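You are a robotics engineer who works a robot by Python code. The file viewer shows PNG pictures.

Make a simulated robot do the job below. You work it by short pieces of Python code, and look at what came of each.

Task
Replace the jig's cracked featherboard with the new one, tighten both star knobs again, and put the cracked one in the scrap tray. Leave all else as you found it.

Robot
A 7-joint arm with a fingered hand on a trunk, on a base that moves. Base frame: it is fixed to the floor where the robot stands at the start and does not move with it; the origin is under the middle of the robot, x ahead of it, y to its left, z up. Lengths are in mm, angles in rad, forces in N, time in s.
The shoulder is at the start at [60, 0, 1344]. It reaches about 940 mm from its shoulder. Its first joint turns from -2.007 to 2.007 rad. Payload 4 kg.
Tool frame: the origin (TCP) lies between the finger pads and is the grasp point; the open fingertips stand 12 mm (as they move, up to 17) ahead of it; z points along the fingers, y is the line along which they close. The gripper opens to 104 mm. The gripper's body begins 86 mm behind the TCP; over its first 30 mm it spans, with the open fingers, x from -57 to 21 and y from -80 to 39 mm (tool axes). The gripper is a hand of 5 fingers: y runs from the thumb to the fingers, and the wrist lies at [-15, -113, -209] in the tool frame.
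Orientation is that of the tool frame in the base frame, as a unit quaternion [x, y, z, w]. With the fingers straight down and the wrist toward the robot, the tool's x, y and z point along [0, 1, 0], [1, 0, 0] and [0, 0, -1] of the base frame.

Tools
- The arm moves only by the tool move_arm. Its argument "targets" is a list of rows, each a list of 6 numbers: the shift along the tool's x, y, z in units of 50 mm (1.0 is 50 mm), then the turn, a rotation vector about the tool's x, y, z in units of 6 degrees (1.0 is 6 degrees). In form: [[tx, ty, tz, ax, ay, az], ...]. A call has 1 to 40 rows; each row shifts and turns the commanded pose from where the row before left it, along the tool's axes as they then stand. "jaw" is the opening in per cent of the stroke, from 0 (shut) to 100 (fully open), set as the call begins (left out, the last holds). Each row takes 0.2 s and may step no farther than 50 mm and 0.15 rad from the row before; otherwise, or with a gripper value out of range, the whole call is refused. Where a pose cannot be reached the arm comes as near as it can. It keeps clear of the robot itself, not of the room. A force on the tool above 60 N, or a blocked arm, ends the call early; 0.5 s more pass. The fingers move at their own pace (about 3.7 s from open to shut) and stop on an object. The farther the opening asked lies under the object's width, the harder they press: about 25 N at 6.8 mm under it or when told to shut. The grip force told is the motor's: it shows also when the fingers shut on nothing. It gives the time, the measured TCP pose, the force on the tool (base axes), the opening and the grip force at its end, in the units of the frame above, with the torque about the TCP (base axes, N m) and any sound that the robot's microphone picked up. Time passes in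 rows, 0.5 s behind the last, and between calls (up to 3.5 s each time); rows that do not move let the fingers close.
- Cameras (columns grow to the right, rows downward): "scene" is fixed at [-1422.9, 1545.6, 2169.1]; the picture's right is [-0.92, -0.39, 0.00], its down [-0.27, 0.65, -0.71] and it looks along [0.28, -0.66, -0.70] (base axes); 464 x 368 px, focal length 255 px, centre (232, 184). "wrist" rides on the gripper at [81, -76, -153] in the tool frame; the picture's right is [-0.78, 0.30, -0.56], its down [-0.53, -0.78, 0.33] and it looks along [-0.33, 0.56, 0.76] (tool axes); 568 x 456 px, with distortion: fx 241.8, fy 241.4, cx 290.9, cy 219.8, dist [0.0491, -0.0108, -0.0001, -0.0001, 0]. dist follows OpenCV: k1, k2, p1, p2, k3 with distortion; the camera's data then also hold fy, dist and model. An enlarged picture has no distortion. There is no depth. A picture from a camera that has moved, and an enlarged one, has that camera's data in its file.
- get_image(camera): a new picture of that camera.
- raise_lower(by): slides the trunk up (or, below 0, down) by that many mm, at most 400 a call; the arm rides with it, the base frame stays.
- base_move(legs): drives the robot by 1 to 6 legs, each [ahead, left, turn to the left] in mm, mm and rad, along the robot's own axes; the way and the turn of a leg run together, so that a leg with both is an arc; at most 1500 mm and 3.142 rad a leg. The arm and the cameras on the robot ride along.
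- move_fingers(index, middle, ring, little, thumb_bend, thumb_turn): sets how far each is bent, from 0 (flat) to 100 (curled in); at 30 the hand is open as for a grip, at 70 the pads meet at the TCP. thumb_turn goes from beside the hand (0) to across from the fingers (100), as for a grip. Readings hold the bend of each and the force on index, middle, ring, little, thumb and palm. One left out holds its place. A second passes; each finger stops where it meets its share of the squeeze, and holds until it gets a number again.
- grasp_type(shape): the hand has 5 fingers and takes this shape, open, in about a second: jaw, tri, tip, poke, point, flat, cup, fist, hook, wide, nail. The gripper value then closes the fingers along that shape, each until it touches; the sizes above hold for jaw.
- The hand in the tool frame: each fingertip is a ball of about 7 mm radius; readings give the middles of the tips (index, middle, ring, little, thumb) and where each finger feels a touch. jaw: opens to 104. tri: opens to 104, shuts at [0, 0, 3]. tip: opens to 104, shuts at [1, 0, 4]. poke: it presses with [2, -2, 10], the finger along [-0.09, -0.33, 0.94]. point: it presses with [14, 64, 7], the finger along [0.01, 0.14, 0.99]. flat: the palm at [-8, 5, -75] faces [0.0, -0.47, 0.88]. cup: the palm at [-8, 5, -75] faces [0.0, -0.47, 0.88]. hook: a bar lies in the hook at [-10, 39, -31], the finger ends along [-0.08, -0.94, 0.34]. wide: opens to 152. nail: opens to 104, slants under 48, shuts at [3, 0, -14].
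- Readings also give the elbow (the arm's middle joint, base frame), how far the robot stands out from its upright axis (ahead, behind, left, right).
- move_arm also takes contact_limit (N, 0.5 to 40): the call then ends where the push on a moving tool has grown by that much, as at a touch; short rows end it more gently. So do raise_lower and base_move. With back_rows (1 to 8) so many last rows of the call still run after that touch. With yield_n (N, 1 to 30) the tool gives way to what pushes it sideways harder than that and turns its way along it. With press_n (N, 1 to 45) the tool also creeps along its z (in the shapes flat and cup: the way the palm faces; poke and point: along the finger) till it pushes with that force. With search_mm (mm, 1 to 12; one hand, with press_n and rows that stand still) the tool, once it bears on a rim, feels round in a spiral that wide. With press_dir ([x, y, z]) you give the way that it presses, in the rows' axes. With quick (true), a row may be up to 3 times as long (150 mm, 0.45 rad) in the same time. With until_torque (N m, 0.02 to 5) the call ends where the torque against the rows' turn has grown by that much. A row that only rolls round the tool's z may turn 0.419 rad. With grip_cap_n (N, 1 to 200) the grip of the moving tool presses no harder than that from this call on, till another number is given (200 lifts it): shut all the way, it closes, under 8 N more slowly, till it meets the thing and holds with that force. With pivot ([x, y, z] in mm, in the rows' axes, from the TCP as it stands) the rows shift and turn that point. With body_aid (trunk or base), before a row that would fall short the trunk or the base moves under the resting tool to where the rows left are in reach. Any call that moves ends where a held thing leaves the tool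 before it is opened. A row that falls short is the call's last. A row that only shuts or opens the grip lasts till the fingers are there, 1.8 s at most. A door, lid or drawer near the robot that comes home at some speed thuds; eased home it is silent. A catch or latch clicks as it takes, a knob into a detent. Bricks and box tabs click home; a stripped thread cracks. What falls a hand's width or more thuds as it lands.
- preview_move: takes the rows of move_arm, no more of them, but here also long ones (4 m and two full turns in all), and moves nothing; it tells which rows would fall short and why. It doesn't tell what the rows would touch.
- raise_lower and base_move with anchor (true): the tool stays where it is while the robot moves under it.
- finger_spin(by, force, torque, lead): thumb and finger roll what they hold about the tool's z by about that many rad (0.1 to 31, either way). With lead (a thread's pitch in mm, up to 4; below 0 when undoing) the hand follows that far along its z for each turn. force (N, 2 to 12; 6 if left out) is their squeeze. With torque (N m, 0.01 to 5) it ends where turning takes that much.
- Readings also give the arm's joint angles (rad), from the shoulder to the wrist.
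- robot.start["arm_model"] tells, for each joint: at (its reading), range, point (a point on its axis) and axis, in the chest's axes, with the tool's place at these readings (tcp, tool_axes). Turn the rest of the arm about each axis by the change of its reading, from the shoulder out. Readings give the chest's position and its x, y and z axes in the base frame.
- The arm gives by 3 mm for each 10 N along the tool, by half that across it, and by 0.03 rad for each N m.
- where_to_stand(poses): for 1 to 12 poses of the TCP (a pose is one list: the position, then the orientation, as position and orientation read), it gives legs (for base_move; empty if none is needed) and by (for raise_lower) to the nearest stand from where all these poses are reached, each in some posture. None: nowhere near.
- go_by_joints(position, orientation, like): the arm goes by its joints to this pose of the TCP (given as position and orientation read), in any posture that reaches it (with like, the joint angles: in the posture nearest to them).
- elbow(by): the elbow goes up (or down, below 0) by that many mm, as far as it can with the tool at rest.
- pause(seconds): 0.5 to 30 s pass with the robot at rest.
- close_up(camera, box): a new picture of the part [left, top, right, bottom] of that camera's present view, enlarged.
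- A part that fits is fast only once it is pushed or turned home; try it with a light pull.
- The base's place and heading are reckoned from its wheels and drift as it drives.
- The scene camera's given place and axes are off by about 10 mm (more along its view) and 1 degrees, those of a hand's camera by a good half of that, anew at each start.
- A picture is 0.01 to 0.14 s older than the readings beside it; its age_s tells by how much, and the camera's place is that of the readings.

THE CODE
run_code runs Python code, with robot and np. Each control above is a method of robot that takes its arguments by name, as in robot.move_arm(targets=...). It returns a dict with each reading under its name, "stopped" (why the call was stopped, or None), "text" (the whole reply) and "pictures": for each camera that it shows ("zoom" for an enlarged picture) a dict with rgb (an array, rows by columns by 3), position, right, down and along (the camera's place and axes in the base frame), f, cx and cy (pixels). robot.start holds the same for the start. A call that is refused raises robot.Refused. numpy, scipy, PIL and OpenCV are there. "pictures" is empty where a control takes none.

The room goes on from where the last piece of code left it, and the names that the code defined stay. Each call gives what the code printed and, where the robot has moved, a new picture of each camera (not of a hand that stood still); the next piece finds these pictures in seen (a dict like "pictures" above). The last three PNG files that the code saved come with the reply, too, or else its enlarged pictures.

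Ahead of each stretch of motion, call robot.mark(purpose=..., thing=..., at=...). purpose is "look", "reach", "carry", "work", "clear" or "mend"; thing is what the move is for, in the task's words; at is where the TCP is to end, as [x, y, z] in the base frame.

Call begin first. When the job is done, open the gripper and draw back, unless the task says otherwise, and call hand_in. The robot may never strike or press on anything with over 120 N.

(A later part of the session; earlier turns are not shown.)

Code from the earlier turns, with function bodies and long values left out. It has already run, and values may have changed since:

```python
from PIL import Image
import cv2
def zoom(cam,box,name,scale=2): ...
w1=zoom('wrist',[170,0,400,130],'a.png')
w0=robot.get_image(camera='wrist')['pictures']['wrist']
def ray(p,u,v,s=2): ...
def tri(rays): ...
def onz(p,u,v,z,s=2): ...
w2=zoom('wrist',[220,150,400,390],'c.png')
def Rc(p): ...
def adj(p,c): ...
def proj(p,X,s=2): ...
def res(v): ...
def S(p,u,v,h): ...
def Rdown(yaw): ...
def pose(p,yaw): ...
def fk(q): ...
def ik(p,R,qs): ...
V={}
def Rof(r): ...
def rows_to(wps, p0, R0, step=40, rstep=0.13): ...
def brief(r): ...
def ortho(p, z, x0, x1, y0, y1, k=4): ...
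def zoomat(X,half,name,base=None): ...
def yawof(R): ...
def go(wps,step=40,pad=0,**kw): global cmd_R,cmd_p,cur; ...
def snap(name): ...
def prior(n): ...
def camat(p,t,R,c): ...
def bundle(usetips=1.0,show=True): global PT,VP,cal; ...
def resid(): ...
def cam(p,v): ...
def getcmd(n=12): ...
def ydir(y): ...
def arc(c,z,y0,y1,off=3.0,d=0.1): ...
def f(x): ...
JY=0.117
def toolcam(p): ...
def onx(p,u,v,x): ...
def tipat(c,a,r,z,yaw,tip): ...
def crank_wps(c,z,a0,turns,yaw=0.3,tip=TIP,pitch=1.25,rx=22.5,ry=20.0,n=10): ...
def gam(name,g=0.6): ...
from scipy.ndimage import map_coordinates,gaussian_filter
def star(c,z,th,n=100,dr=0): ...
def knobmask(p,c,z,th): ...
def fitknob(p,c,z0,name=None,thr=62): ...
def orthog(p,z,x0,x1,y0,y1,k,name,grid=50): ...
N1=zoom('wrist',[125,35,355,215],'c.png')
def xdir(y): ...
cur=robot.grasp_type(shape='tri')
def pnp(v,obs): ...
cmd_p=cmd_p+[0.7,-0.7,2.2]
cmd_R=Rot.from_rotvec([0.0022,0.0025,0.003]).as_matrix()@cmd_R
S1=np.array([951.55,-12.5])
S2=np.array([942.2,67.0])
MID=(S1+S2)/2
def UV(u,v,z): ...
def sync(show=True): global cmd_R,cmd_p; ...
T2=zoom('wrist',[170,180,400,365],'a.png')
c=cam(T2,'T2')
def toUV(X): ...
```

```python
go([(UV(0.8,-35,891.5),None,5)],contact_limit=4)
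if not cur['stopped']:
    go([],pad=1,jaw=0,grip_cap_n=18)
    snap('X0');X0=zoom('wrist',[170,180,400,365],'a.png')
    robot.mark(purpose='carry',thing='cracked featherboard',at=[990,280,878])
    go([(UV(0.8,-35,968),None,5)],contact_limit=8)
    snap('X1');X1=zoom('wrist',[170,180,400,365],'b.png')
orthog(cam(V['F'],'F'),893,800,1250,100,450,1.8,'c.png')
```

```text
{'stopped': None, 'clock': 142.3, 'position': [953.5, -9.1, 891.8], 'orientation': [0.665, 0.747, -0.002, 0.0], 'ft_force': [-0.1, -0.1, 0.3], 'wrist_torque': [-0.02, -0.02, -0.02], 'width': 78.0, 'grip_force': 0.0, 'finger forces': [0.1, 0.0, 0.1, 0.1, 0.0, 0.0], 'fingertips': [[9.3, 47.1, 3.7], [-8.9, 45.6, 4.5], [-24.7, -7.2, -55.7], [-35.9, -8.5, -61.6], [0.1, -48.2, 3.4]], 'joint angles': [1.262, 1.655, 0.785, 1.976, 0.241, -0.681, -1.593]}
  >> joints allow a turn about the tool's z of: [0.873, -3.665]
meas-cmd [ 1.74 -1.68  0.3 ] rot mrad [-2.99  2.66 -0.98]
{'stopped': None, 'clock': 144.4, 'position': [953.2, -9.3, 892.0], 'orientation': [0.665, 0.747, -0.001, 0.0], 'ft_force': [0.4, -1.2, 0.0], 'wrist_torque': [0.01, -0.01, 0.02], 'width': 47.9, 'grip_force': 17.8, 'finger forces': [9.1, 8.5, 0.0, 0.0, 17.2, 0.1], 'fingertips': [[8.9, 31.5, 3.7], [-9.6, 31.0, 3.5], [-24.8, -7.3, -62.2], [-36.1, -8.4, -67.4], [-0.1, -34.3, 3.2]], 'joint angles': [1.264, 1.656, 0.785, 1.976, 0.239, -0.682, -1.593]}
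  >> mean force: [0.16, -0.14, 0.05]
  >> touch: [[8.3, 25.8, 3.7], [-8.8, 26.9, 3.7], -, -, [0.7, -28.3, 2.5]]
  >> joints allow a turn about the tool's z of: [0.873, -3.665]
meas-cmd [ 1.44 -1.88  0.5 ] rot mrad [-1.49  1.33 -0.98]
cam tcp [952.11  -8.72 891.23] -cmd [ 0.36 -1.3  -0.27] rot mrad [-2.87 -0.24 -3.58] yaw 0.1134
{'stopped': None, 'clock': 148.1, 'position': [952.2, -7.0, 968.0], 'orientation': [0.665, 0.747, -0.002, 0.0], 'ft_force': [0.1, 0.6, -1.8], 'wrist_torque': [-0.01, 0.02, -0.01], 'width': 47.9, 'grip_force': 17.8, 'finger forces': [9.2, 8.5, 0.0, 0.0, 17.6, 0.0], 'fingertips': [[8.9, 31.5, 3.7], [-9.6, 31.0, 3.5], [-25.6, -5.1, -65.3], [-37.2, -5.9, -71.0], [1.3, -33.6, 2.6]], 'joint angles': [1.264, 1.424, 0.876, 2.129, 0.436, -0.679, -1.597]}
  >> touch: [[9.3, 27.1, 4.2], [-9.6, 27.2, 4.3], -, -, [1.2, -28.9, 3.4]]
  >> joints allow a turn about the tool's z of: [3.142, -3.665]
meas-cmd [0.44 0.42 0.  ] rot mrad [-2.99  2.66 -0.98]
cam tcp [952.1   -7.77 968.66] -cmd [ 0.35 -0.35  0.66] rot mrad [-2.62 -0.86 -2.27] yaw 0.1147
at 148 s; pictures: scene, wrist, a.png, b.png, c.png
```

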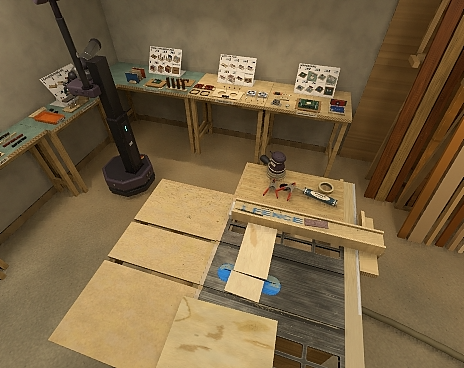

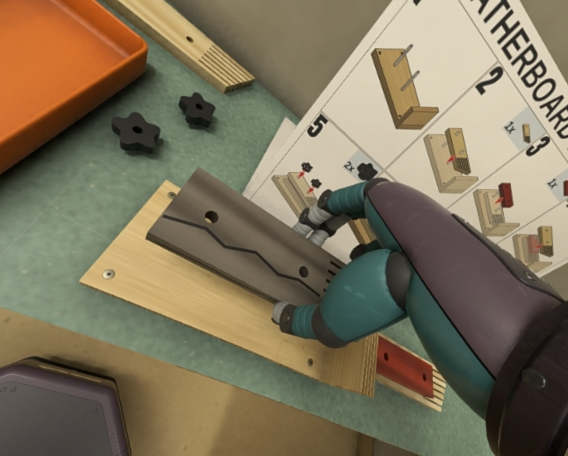

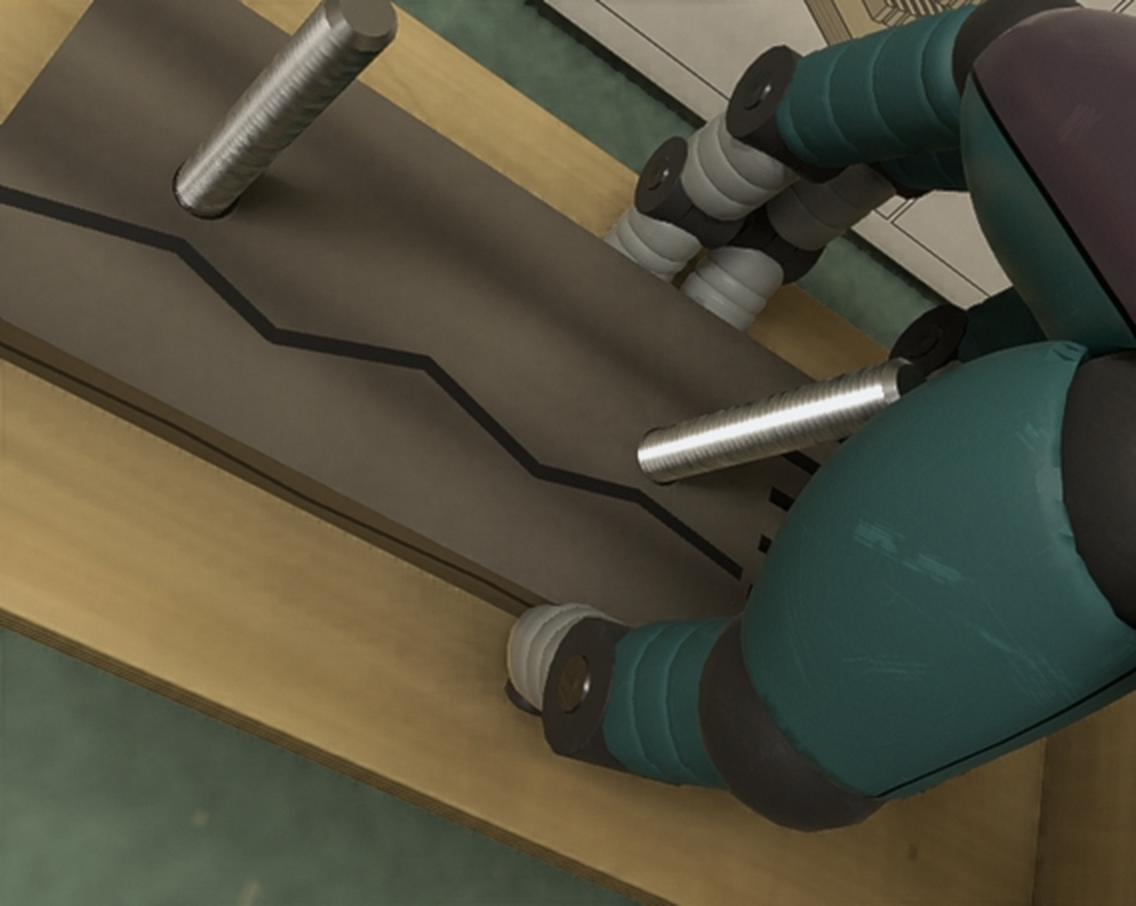

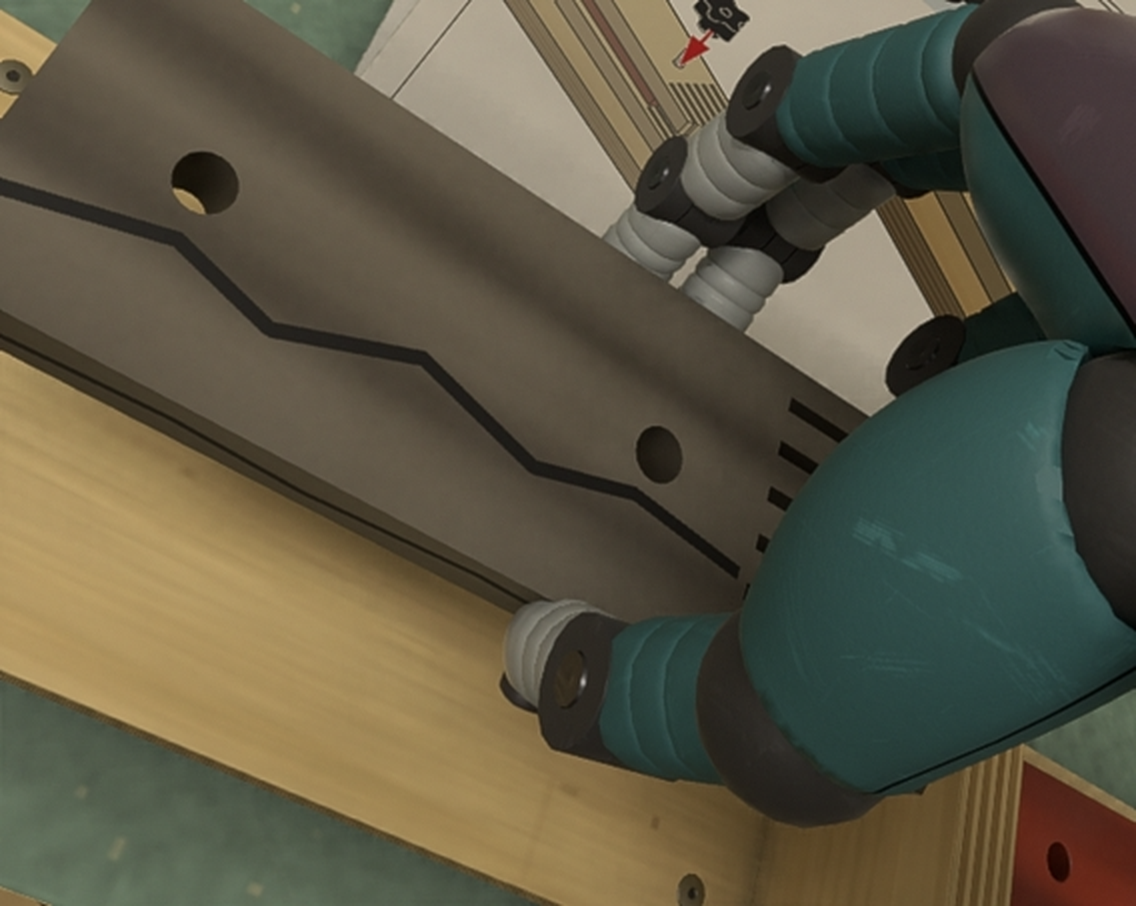

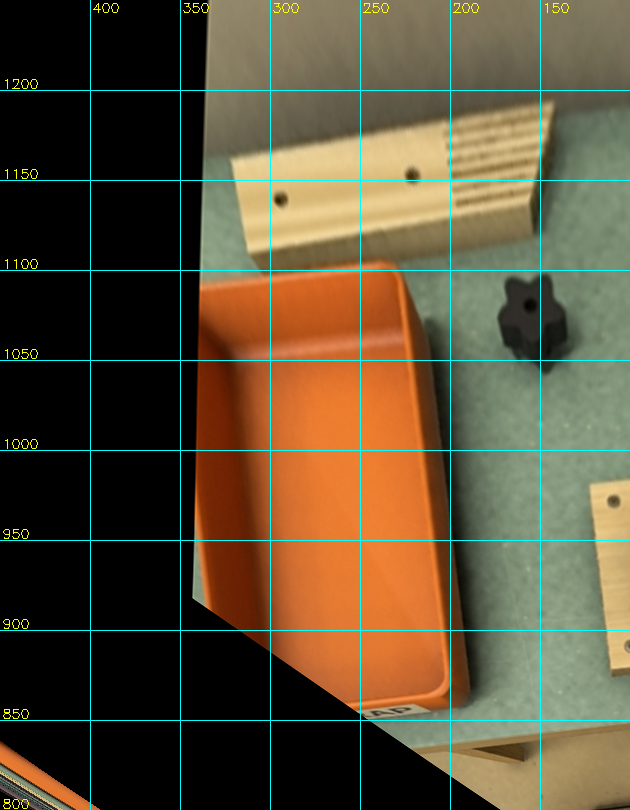

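```python
orthog(cam(V['K2o'],'K2o'),893,820,1220,150,420,1.8,'a.png');orthog(cam(V['I2'],'I2'),893,820,1220,150,420,1.8,'b.png')
Image.fromarray(np.hstack([np.array(Image.open('a.png')),np.array(Image.open('b.png'))])).save('c.png')
import os;os.remove('a.png');os.remove('b.png')
TY=JY+np.pi/2
wpT=[(UV(0,-15,980),None,25),([950,90,985],Rdown(0.5)),([968,235,975],Rdown(1.35)),([976,283,940],Rdown(TY)),([976,283,912],None)]
print(robot.preview_move(targets=rows_to(wpT+[([976,283,875],None),([976,283,930],None),([1172,240,930],Rdown(0.176)),([1172,240,874],None)],cmd_p,cmd_R,step=200,rstep=0.3))['text'])
```

```text
every row is in reach
fingertips at the last pose, as now bent (base frame): [[1201.0, 254.0, 870.0], [1204.0, 236.0, 870.0], [1172.0, 214.0, 939.0], [1173.0, 202.0, 945.0], [1139.0, 235.0, 871.0]]
at 148 s; pictures: scene, wrist, c.png
```

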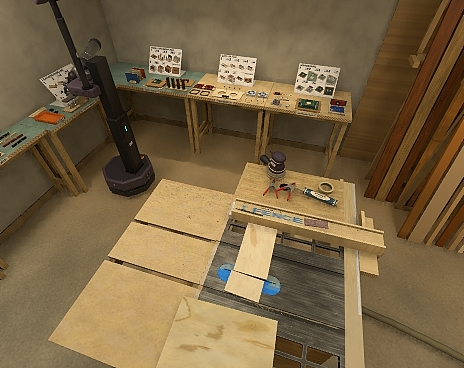

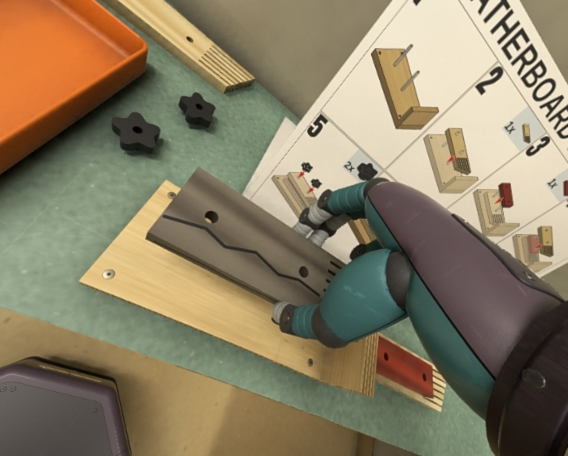

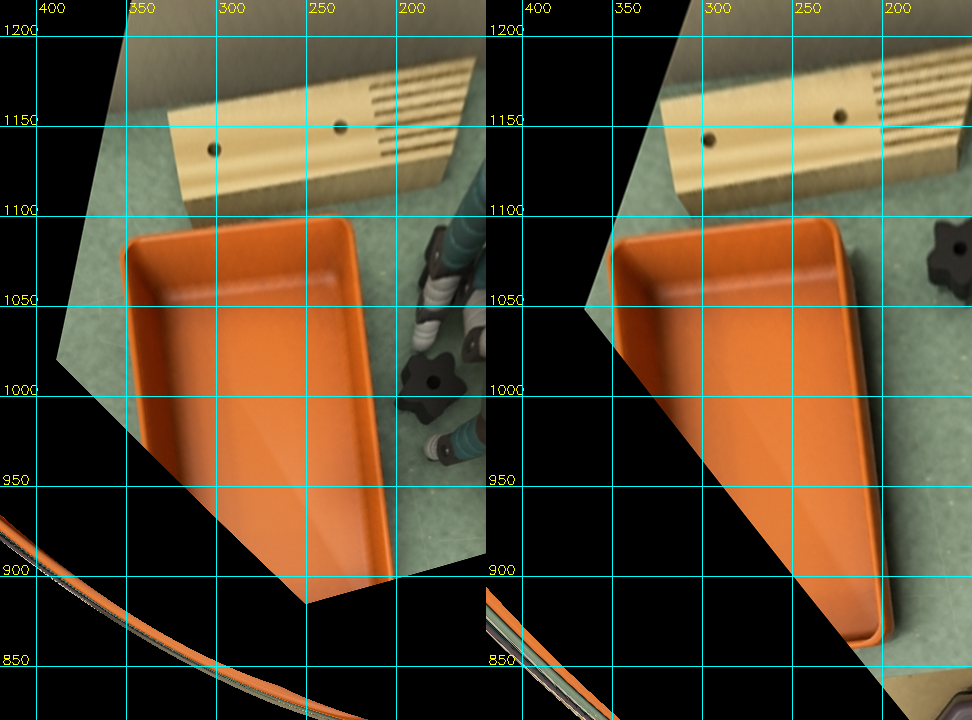

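```python
robot.mark(purpose='carry',thing='cracked featherboard',at=[976,279,877])
go([(UV(0,-15,980),None,25),([950,90,985],Rdown(0.5)),([968,235,975],Rdown(1.35)),([976,279,940],Rdown(TY)),([976,279,914],None,26)])
snap('Y0');Y0=zoom('wrist',[60,90,460,410],'a.png')
```

```text
{'stopped': None, 'clock': 152.6, 'position': [977.0, 279.4, 915.8], 'orientation': [-0.058, 0.998, 0.001, 0.003], 'ft_force': [-0.4, -0.2, -0.9], 'wrist_torque': [0.04, -0.01, -0.02], 'width': 47.9, 'grip_force': 18.2, 'finger forces': [8.9, 8.9, 0.1, 0.0, 17.8, 0.1], 'fingertips': [[8.9, 31.5, 3.7], [-9.6, 31.0, 3.5], [-25.6, -5.1, -65.3], [-37.2, -5.9, -71.0], [1.3, -33.6, 2.6]], 'joint angles': [0.213, 1.346, 0.489, 1.497, 0.433, 0.412, -2.054]}
  >> touch: [[8.7, 26.9, 3.3], [-8.4, 26.9, 3.6], -, -, [1.2, -28.2, 2.5]]
  >> joints allow a turn about the tool's z of: [2.443, -2.269]
meas-cmd [1.  0.4 1.8] rot mrad [ 2.35 -5.87 -0.9 ]
cam tcp [976.75 279.31 914.32] -cmd [0.75 0.31 0.32] rot mrad [ 1.4  -2.82 -0.51] yaw 1.6873
at 153 s; pictures: scene, wrist, a.png
```

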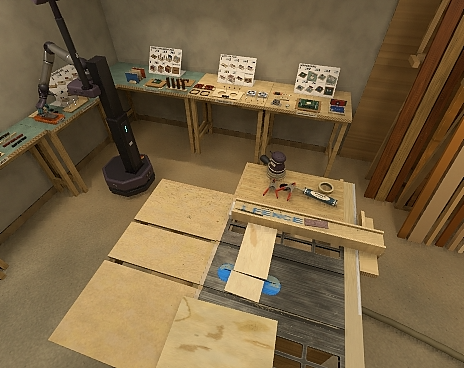

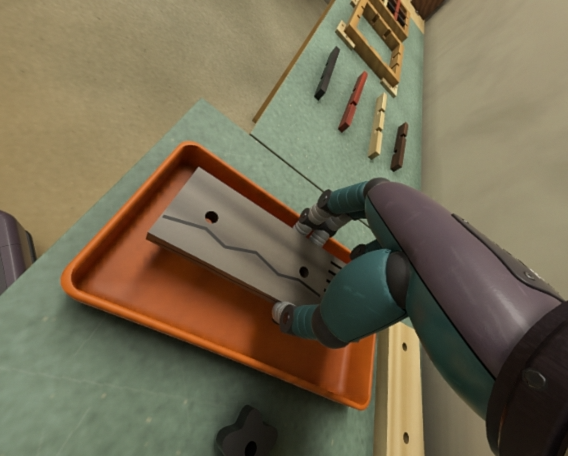

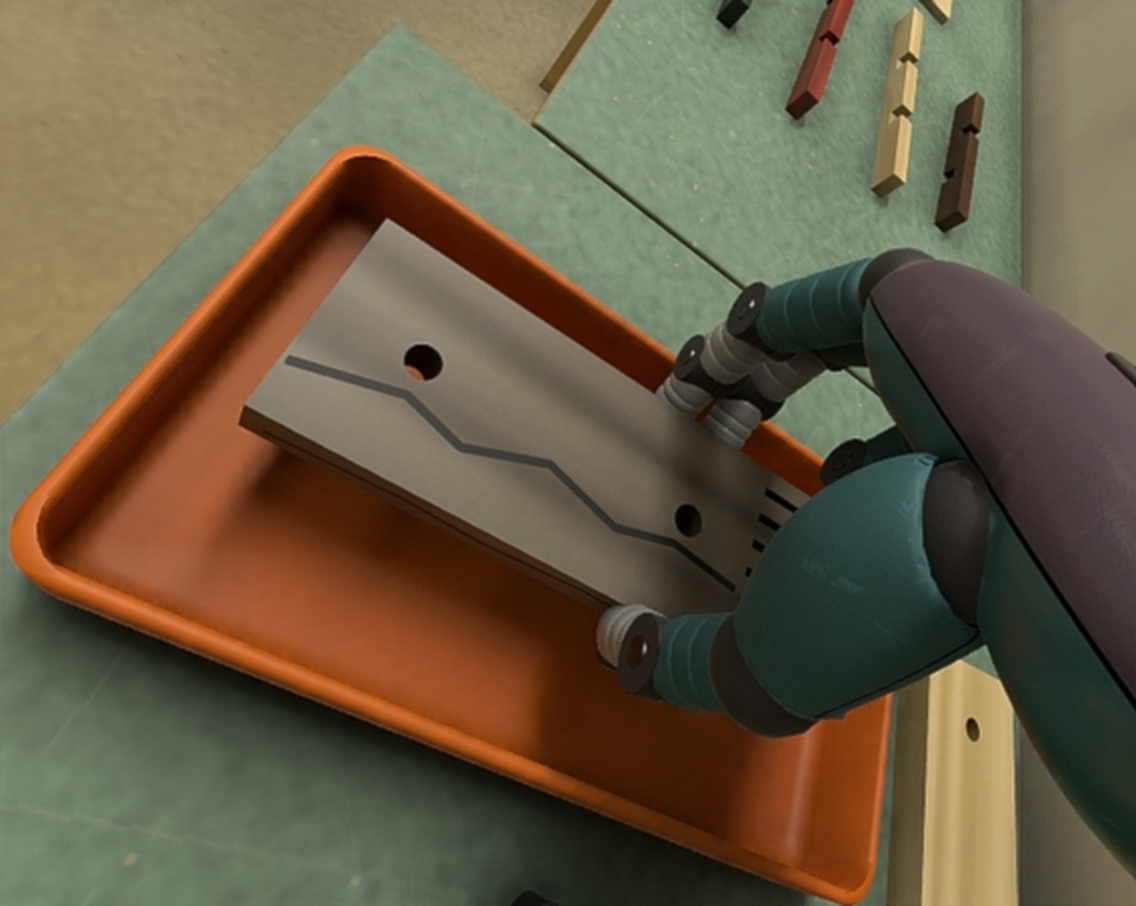

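```python
c=cam(Y0,'Y0')
print('tray',[toUV(onz(c,*q,892)) for q in [(357,156),(40,548),(862,892)]],'tcp',toUV(cmd_p))
print('bench back',[toUV(onz(c,*q,861)) for q in [(1022,50),(1021,250),(1019,720),(1019,900)]])
print('hole',toUV(onz(c,973,729,876.5)),onz(c,973,729,876.5))
s=cam(w2,'S');print('skirting bottom',[toUV(onz(s,*q,0)) for q in [(222,2),(400,120)]])
s=cam(w0,'S');print('skirting bottom',[toUV(onz(s,*q,0)) for q in [(232,187),(525,362)]],'top',[[toUV(onz(s,*q,h)) for h in (80,100)] for q in [(234,155),(540,346)]])
s=cam(w1,'S');print('bench back',[toUV(onz(s,*q,861)) for q in [(920,378),(1135,595)]])
Y1=zoom('wrist',[370,300,490,456],'a.png')
Y2=zoom('wrist',[340,0,520,180],'b.png')
```

```text
tray [array([-60.06, 302.14, 892.  ]), array([-57.24, 183.26, 892.  ]), array([174.46, 182.92, 892.  ])] tcp [ 58.31 246.63 914.  ]
bench back [array([306.03, 878.68, 861.  ]), array([304.76, 599.57, 861.  ]), array([303.55, 274.85, 861.  ]), array([303.82, 204.2 , 861.  ])]
hole [247.07 252.73 876.5 ] [1162.75  307.09  876.5 ]
skirting bottom [array([ 320.11, -208.49,    0.  ]), array([ 295.53, -549.93,    0.  ])]
skirting bottom [array([295.24, 328.93,   0.  ]), array([ 285.57, -527.92,    0.  ])] top [[array([318.48, 336.34,  80.  ]), array([300.85, 327.83, 100.  ])], [array([ 308.39, -533.24,   80.  ]), array([ 290.93, -526.64,  100.  ])]]
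bench back [array([ 301.6 , -463.45,  861.  ]), array([ 292.86, -719.57,  861.  ])]
at 153 s; pictures: a.png, b.png
```

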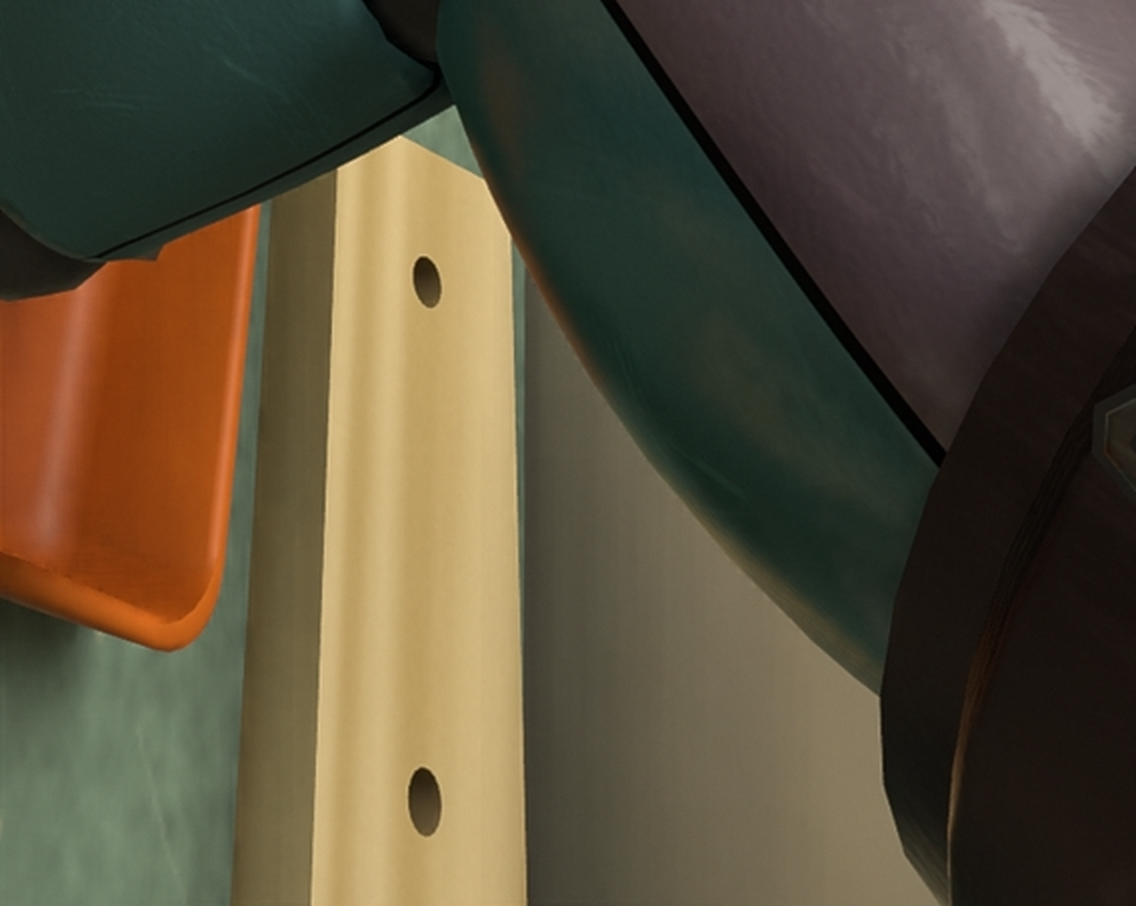

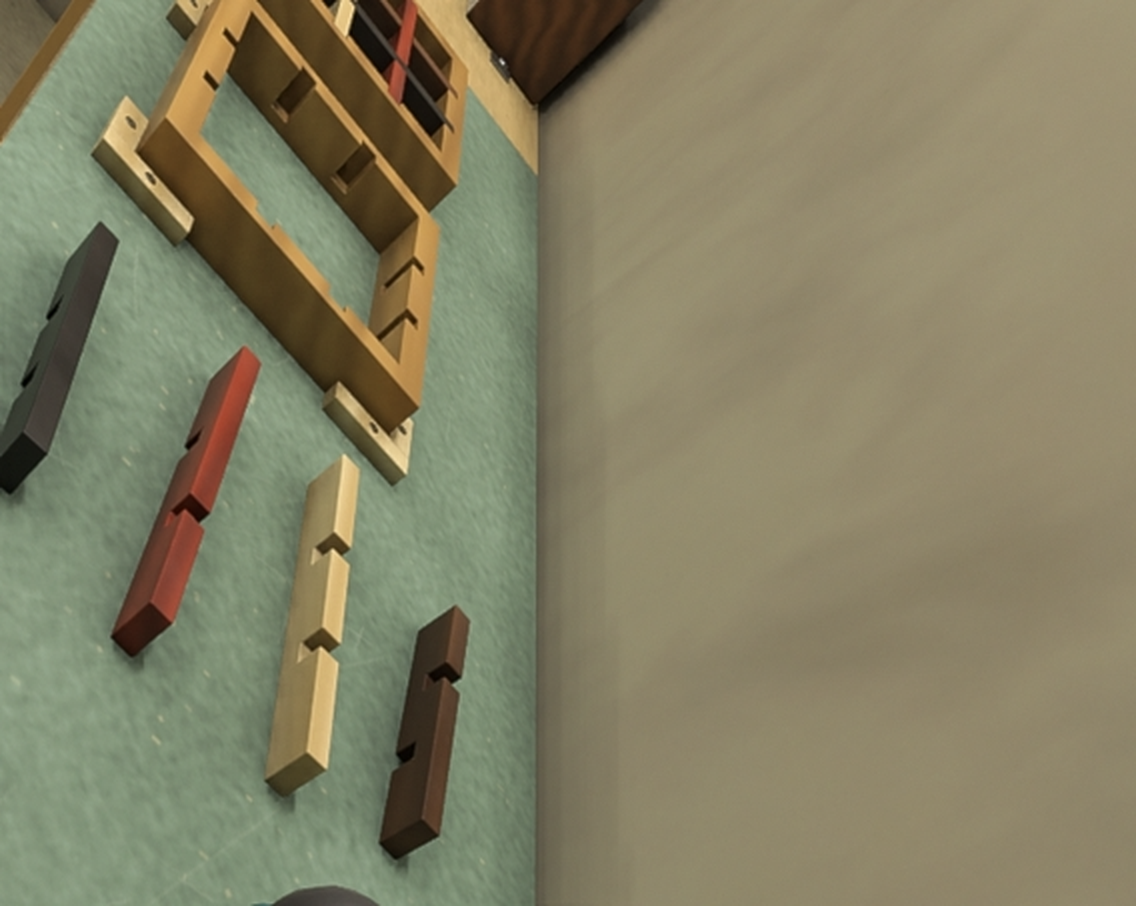

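```python
go([(UV(60,244.5,900),None,14),(UV(60,244.5,884),None,16)])
go([(UV(60,244.5,872),None,1.5)],contact_limit=3.5)
if cur['stopped']:
    sync()
    if cmd_p[2]<880:
        robot.mark(purpose='clear',thing='cracked featherboard',at=UV(60,244.5,915).tolist())
        go([],pad=1,jaw=60)
def wallimg(p,u,v0=130,v1=420,z0=885,z1=1080,k=1):
    Vv,Z=np.meshgrid(np.arange(v1,v0,-1/k),np.arange(z1,z0,-1/k))
    X=np.array([*MID,0])+u*ydir(JY)+Vv.reshape(-1,1)*xdir(JY)+Z.reshape(-1,1)*[0,0,1]
    uv=proj(p,X,1)-.5
    return cv2.remap(p['rgb'],uv[:,0].reshape(Z.shape).astype('f4'),uv[:,1].reshape(Z.shape).astype('f4'),cv2.INTER_LINEAR)
ims=[]
for n in ['K1','K2o','I2','Y0']:
    im=wallimg(cam(V[n],n),310).astype(float).mean(2);m=(im>20)*1.
    hp=(gaussian_filter(im*m,2)/(gaussian_filter(m,2)+1e-6)-gaussian_filter(im*m,15)/(gaussian_filter(m,15)+1e-6))*m
    ims.append(np.clip(128+hp*30,0,255).astype('u1'))
Image.fromarray(np.vstack([np.hstack(ims[:2]),np.hstack(ims[2:])])).resize((1160,780)).save('a.png')
```

```text
{'stopped': None, 'clock': 153.8, 'position': [978.4, 277.4, 885.3], 'orientation': [-0.058, 0.998, 0.0, 0.002], 'ft_force': [-0.2, 0.7, -1.5], 'wrist_torque': [0.03, 0.03, 0.0], 'width': 47.3, 'grip_force': 17.9, 'finger forces': [9.0, 9.0, 0.1, 0.0, 18.0, 0.0], 'fingertips': [[8.9, 31.5, 3.7], [-9.6, 31.3, 4.3], [-25.6, -5.1, -65.3], [-37.2, -5.9, -71.0], [1.3, -33.6, 2.6]], 'joint angles': [0.215, 1.428, 0.487, 1.435, 0.415, 0.407, -2.075]}
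  >> touch: [[8.7, 26.8, 3.7], [-10.5, 27.0, 4.1], -, -, [1.4, -29.3, 3.0]]
  >> joints allow a turn about the tool's z of: [1.745, -2.269]
meas-cmd [0.48 0.32 1.3 ] rot mrad [ 0.23 -3.99 -0.9 ]
{'stopped': "stopped in row 8: the force on the tool changed by as much as was asked; the commanded pose now lies on the row's line, as far along as the tool got", 'clock': 155.9, 'position': [979.2, 276.7, 877.0], 'orientation': [-0.058, 0.998, 0.0, 0.001], 'ft_force': [0.3, -0.2, 1.1], 'wrist_torque': [-0.03, 0.0, -0.03], 'width': 47.2, 'grip_force': 18.1, 'finger forces': [8.7, 9.0, 0.1, 0.0, 17.7, 0.0], 'fingertips': [[8.9, 31.5, 3.7], [-9.6, 31.3, 4.3], [-25.6, -5.1, -65.3], [-37.2, -5.9, -71.0], [0.0, -33.8, 2.7]], 'joint angles': [0.213, 1.449, 0.485, 1.417, 0.41, 0.407, -2.077]}
  >> touch: [[8.6, 27.1, 4.4], [-10.3, 25.9, 4.5], -, -, [0.1, -30.1, 2.9]]
  >> joints allow a turn about the tool's z of: [1.571, -2.094]
  >> stopped in row 8: the force on the tool changed by as much as was asked; the commanded pose now lies on the row's line, as far along as the tool got
meas-cmd [ 1.28 -0.38  5.  ] rot mrad [ 0.12 -2.   -0.9 ]
sync [978.54 276.56 876.72] was [977.92 277.08 872.  ] [-0.49 -0.12  0.56]
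{'stopped': None, 'clock': 157.4, 'position': [979.4, 276.4, 877.0], 'orientation': [-0.058, 0.998, 0.001, 0.001], 'ft_force': [0.2, -0.3, 0.9], 'wrist_torque': [0.03, 0.05, -0.03], 'width': 63.4, 'grip_force': 0.1, 'finger forces': [0.0, 0.7, 0.0, 0.0, 0.1, 0.0], 'fingertips': [[8.9, 38.1, 4.2], [-9.0, 38.5, 4.1], [-24.6, -6.4, -57.2], [-36.1, -7.5, -64.4], [-0.6, -39.7, 3.1]], 'joint angles': [0.215, 1.449, 0.487, 1.417, 0.408, 0.405, -2.079]}
  >> mean force: [0.13, -0.25, 0.31]
  >> touch: [-, [-8.1, 61.2, -18.8], -, -, -]
  >> joints allow a turn about the tool's z of: [1.571, -2.094]
meas-cmd [ 1.48 -0.68  0.28] rot mrad [ 2.11 -1.88 -0.9 ]
at 157 s; pictures: scene, wrist, a.png
```

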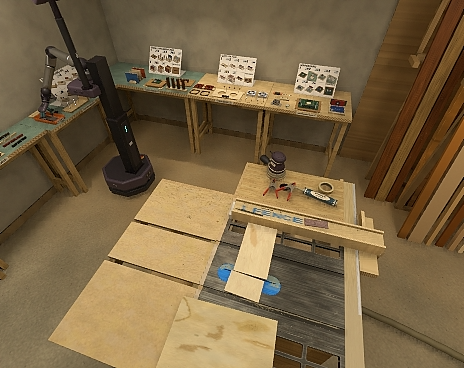

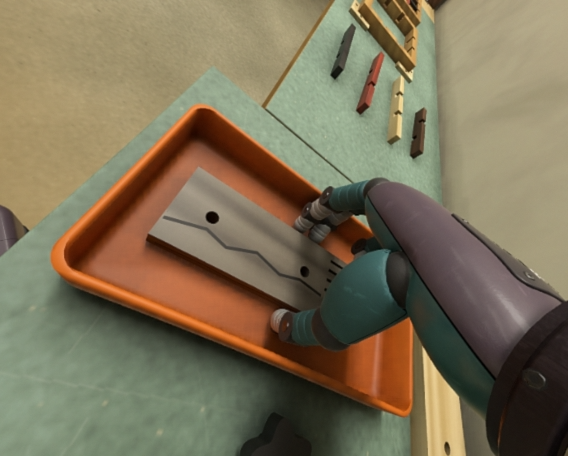

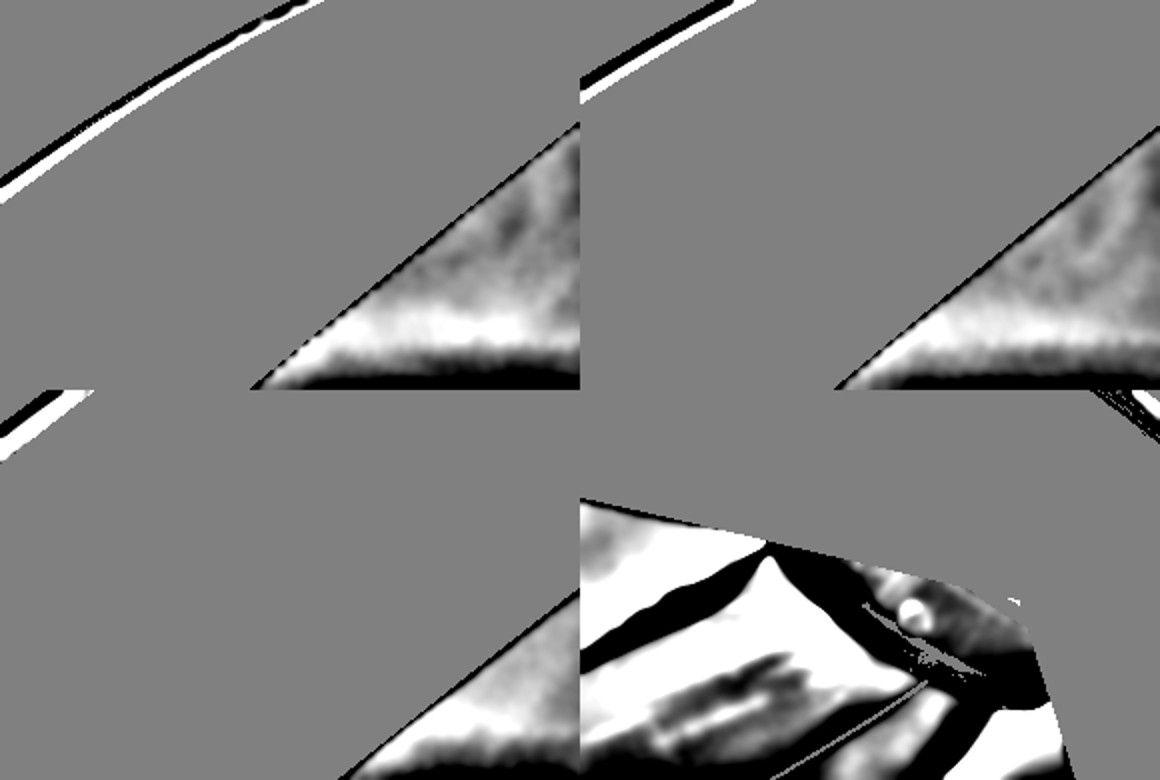

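```python
def hpf(im,s1=1.5,s2=10):
    im=im.astype(float).mean(2);im=im-im.mean(1,keepdims=True)
    return gaussian_filter(im,s1)-gaussian_filter(im,s2)
for (a,b,box) in [('K1','K2o',(40,165,915,985)),('K1','I2',(40,150,915,975)),('K1','F',(50,170,915,975)),('K1','K2o',(0,110,940,1020))]:
    out=[]
    for u in range(292,345,4):
        A=hpf(wallimg(cam(V[a],a),u,*box))[8:-8,8:-8];B=hpf(wallimg(cam(V[b],b),u,*box))[8:-8,8:-8]
        out.append((u,round(float(np.corrcoef(A.ravel(),B.ravel())[0,1]),2)))
    print(a,b,out)
snap('Y2')
ims=[wallimg(cam(V[n],n),310,-50,250,861,1030,2) for n in ['K1','K2o']]
ims=[np.clip(128+hpf(i,2,20)*35,0,255).astype('u1') for i in ims]
Image.fromarray(np.hstack(ims)).save('a.png')
zz=zoom('scene',[20,70,90,130],'c.png')
```

```text
K1 K2o [(292, 0.66), (296, 0.65), (300, 0.65), (304, 0.65), (308, 0.65), (312, 0.65), (316, 0.65), (320, 0.65), (324, 0.64), (328, 0.63), (332, 0.6), (336, 0.57), (340, 0.53), (344, 0.54)]
K1 I2 [(292, 0.58), (296, 0.59), (300, 0.51), (304, 0.39), (308, 0.3), (312, 0.22), (316, 0.15), (320, 0.09), (324, 0.06), (328, 0.02), (332, -0.02), (336, -0.05), (340, -0.09), (344, -0.14)]
K1 F [(292, 0.59), (296, 0.66), (300, 0.72), (304, 0.7), (308, 0.62), (312, 0.5), (316, 0.38), (320, 0.25), (324, 0.14), (328, 0.03), (332, -0.05), (336, -0.11), (340, -0.14), (344, -0.17)]
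K1 K2o [(292, 0.82), (296, 0.82), (300, 0.82), (304, 0.81), (308, 0.79), (312, 0.77), (316, 0.75), (320, 0.74), (324, 0.72), (328, 0.69), (332, 0.64), (336, 0.63), (340, 0.62), (344, 0.62)]
cam tcp [978.62 277.22 877.07] -cmd [0.7  0.13 0.35] rot mrad [ 3.4  -2.52 -1.94] yaw 1.6859
at 157 s; pictures: a.png, c.png
```

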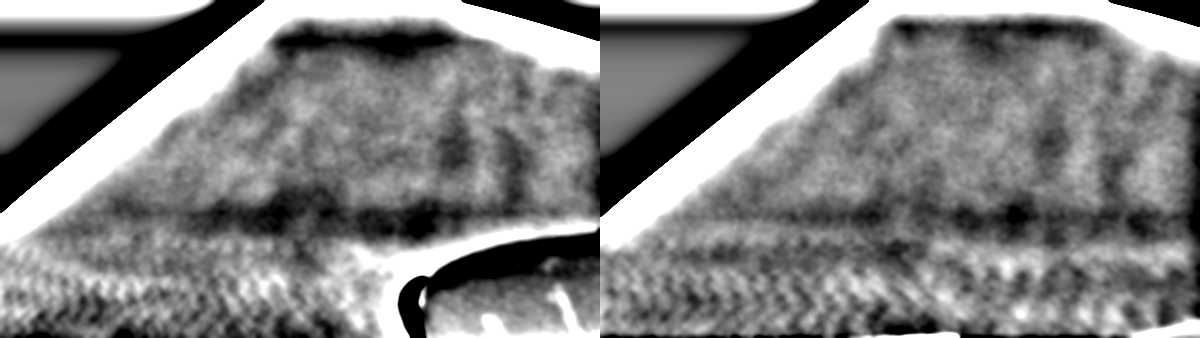

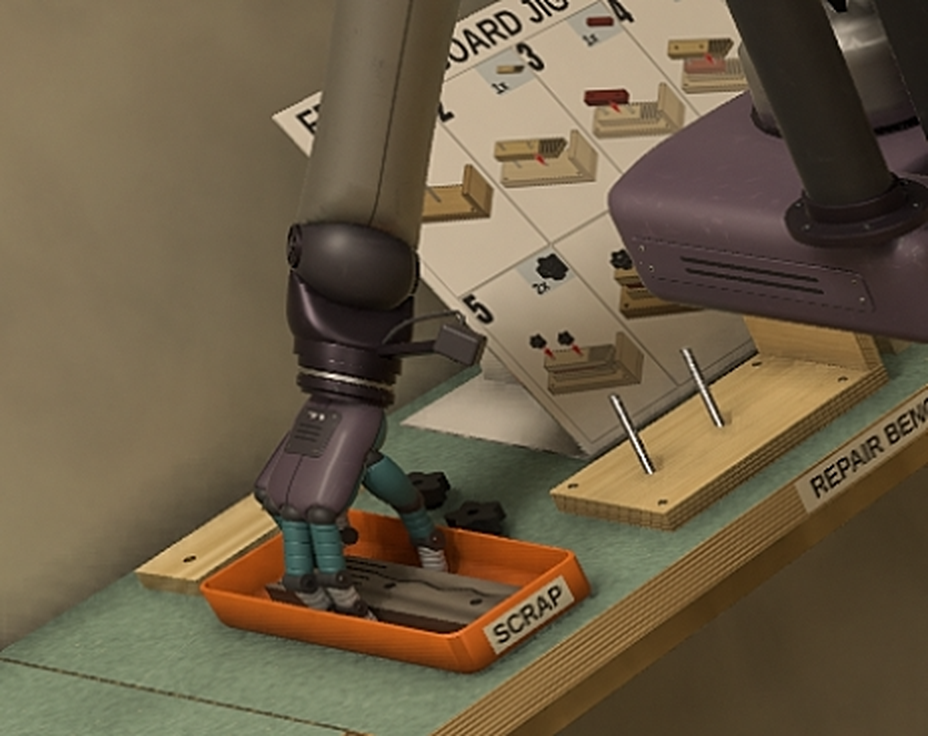

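```python
go([(UV(60,243,885),None,10),(UV(60,243,912),None,15)])
NY=0.176
robot.mark(purpose='reach',thing='new featherboard',at=UV(228,169,874).tolist())
go([(UV(85,232,930),Rdown(1.4)),(UV(185,180,930),Rdown(0.3)),(UV(219,169,910),Rdown(NY),22)],jaw=100)
snap('Z0');Z0=zoom('wrist',[120,140,400,365],'a.png')
zz=zoom('scene',[20,70,90,130],'c.png')
```

```text
{'stopped': None, 'clock': 158.5, 'position': [977.3, 276.6, 913.0], 'orientation': [-0.058, 0.998, 0.001, 0.001], 'ft_force': [0.6, -0.3, 0.8], 'wrist_torque': [0.01, 0.01, -0.01], 'width': 63.9, 'grip_force': 0.1, 'finger forces': [0.0, 0.1, 0.0, 0.0, 0.0, 0.0], 'fingertips': [[8.9, 38.1, 4.2], [-8.0, 39.1, 4.0], [-25.3, -7.0, -56.1], [-36.0, -8.1, -61.7], [-0.6, -39.7, 3.1]], 'joint angles': [0.227, 1.356, 0.494, 1.491, 0.408, 0.415, -2.044]}
  >> joints allow a turn about the tool's z of: [2.443, -2.269]
meas-cmd [-0.8   1.01  1.  ] rot mrad [ 2.11 -1.88 -0.9 ]
{'stopped': None, 'clock': 161.9, 'position': [1144.6, 221.0, 911.1], 'orientation': [0.641, 0.767, 0.001, 0.002], 'ft_force': [-0.5, 0.2, -0.4], 'wrist_torque': [-0.01, 0.02, 0.01], 'width': 97.9, 'grip_force': 0.0, 'finger forces': [0.0, 0.0, 0.1, 0.1, 0.0, 0.0], 'fingertips': [[8.9, 57.9, 3.1], [-8.1, 57.1, 4.8], [-25.3, -7.0, -56.1], [-36.0, -8.1, -61.7], [0.5, -59.8, 0.4]], 'joint angles': [0.337, 1.518, 0.778, 1.351, 0.883, -0.569, -1.538]}
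  >> joints allow a turn about the tool's z of: [1.92, -1.92]
meas-cmd [-0.05  0.34  1.1 ] rot mrad [-1.04 -4.35  2.5 ]
cam tcp [1144.3   220.4   910.85] -cmd [-0.35 -0.26  0.85] rot mrad [-3.78 -5.58 -0.92] yaw 0.1751
at 164 s; pictures: scene, wrist, a.png, c.png
```

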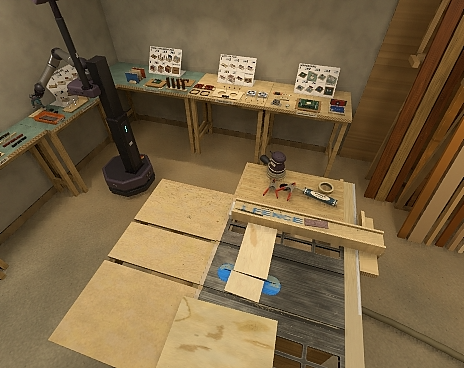

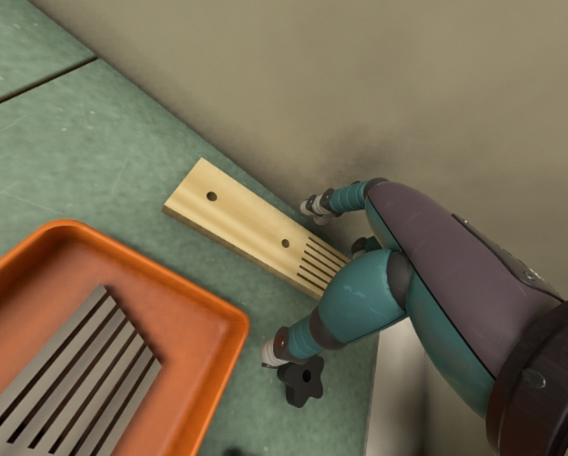

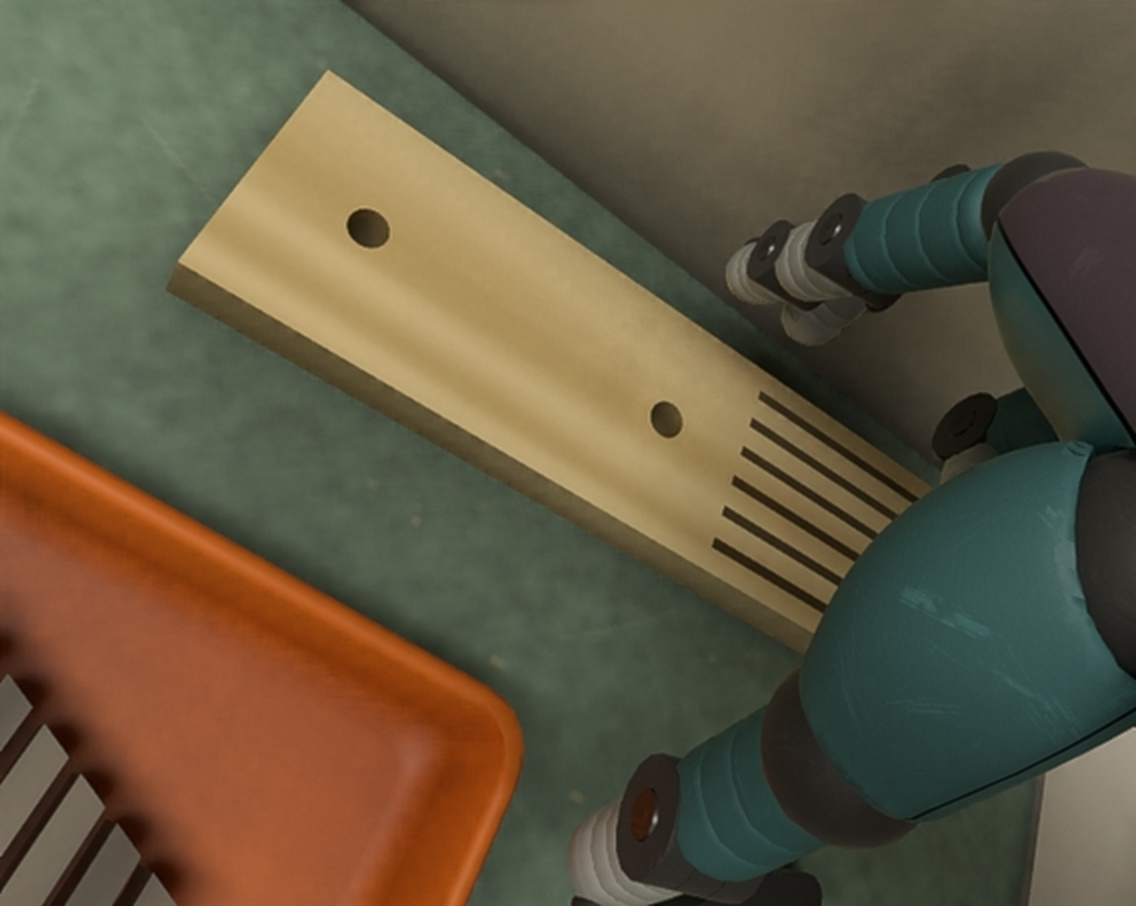

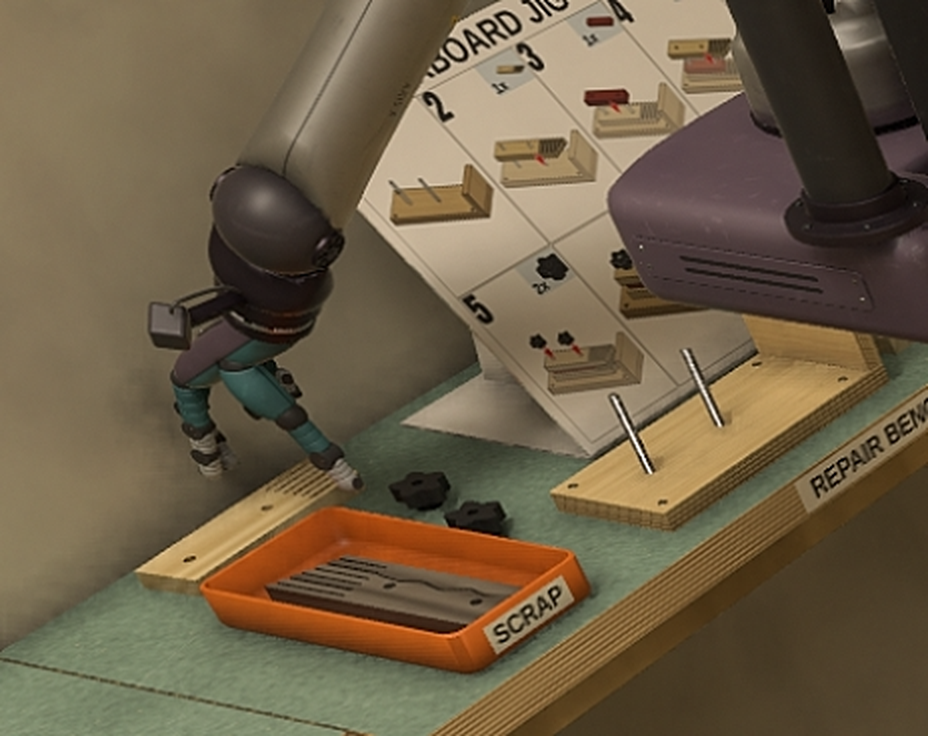

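```python
c=cam(Z0,'Z0');t,R=prior('Z0');print(toUV(t))
for nm,q,z in [('h2',(368,228),876.5),('h1',(667,419),876.5),('BL',(328,70),876.5),('FL',(178,262),876.5),('far',(760,367),876.5),('far',(930,486),876.5),('wall',(342,0),861),('wall',(700,280),861),('trayside',(462,905),892),('trayside',(515,785),892),('trayc',(522,738),892),('trayback',(470,675),892)]:
    X=onz(c,*q,z);print(nm,toUV(X),Rdown(NY).T@(X-t))
n=cam(N1,'K1')
for q1,q2 in [((318,257),(368,228)),((728,553),(667,419)),((255,66),(328,70)),((57,240),(178,262)),((50,314),(167,290))]: print(tri([ray(n,*q1),ray(c,*q2)]))
print('thumb IP',onx(Z0,645,815,9))
```

```text
[218.87 169.04 910.65]
h2 [247.62 252.94 876.5 ] [82.06 33.64 34.15]
h1 [252.43 173.05 876.5 ] [ 2.02 33.74 34.15]
BL [274.05 279.33 876.5 ] [106.84  61.59  34.15]
FL [218.15 275.97 876.5 ] [106.79   5.58  34.15]
far [281.76 154.89 876.5 ] [-17.83  61.94  34.15]
far [285.09  91.12 876.5 ] [-81.69  61.51  34.15]
wall [304.77 289.81 861.  ] [115.5   92.87  49.65]
wall [305.15 174.21 861.  ] [ 0.07 86.43 49.65]
trayside [145.89 178.35 892.  ] [ 13.59 -72.3   18.65]
trayside [165.04 178.2  892.  ] [ 12.31 -53.2   18.65]
trayc [172.18 180.55 892.  ] [ 14.24 -45.93  18.65]
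trayback [177.   194.38 892.  ] [ 27.77 -40.3   18.65]
(array([1165.32,  307.68,  872.86]), [0.1, 0.1])
(array([1179.33,  227.65,  873.22]), [0.26, 0.26])
(array([1188.91,  337.53,  872.9 ]), [0.11, 0.11])
(array([1132.68,  327.47,  872.99]), [0.11, 0.11])
(array([1132.74,  327.37,  858.27]), [0.21, 0.21])
thumb IP [  9.   -55.12 -20.57]
at 164 s; pictures: none, as the robot has not moved
```

```python
GN=cmd_p+11.7*ydir(NY)+0.5*xdir(NY);GN[2]=0
go([(GN+[0,0,892],None,5),(GN+[0,0,873.3],None,3)],pad=2,contact_limit=4)
snap('Z1');Z1=zoom('wrist',[120,140,400,365],'a.png')
if not cur['stopped']:
    go([],pad=1,jaw=0,grip_cap_n=18)
    snap('Z2');Z2=zoom('wrist',[120,140,400,365],'b.png')
```

```text
{'stopped': None, 'clock': 169.2, 'position': [1156.2, 224.3, 873.5], 'orientation': [0.641, 0.768, 0.0, 0.002], 'ft_force': [-0.4, 0.6, 0.5], 'wrist_torque': [-0.05, 0.0, 0.0], 'width': 97.9, 'grip_force': 0.2, 'finger forces': [0.0, 0.0, 0.0, 0.0, 0.0, 0.0], 'fingertips': [[8.9, 57.9, 3.1], [-8.1, 57.1, 4.8], [-25.3, -7.0, -56.1], [-36.0, -8.1, -61.7], [0.5, -59.8, 0.4]], 'joint angles': [0.291, 1.607, 0.747, 1.223, 0.864, -0.52, -1.539]}
  >> mean force: [-0.17, 0.14, 0.07]
  >> joints allow a turn about the tool's z of: [1.571, -1.571]
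meas-cmd [0.12 1.1  0.2 ] rot mrad [-2.57 -3.06  3.78]
cam tcp [1156.44  222.82  872.82] -cmd [ 0.36 -0.38 -0.48] rot mrad [-2.58 -5.01 -0.46] yaw 0.1755
{'stopped': None, 'clock': 175.7, 'position': [1157.9, 222.6, 873.1], 'orientation': [0.641, 0.767, 0.001, 0.003], 'ft_force': [0.9, 0.1, 0.2], 'wrist_torque': [0.0, -0.03, -0.01], 'width': 52.9, 'grip_force': 17.9, 'finger forces': [8.5, 6.9, 0.0, 0.1, 15.1, 0.0], 'fingertips': [[8.8, 39.9, 3.4], [-7.4, 39.9, 3.8], [-25.5, -8.6, -61.9], [-35.3, -7.9, -68.6], [-0.1, -25.7, 3.2]], 'joint angles': [0.29, 1.609, 0.747, 1.22, 0.862, -0.52, -1.538]}
  >> mean force: [0.2, -0.1, 0.16]
  >> touch: [[8.7, 36.7, 4.3], [-7.2, 34.8, 4.2], -, -, [-0.7, -20.8, 3.3]]
  >> joints allow a turn about the tool's z of: [1.571, -1.571]
meas-cmd [ 1.82 -0.6  -0.2 ] rot mrad [-2.32 -5.89  2.5 ]
cam tcp [1155.22  223.26  872.95] -cmd [-0.86  0.06 -0.35] rot mrad [-2.9  -6.27 -0.64] yaw 0.1754
at 176 s; pictures: scene, wrist, a.png, b.png
```

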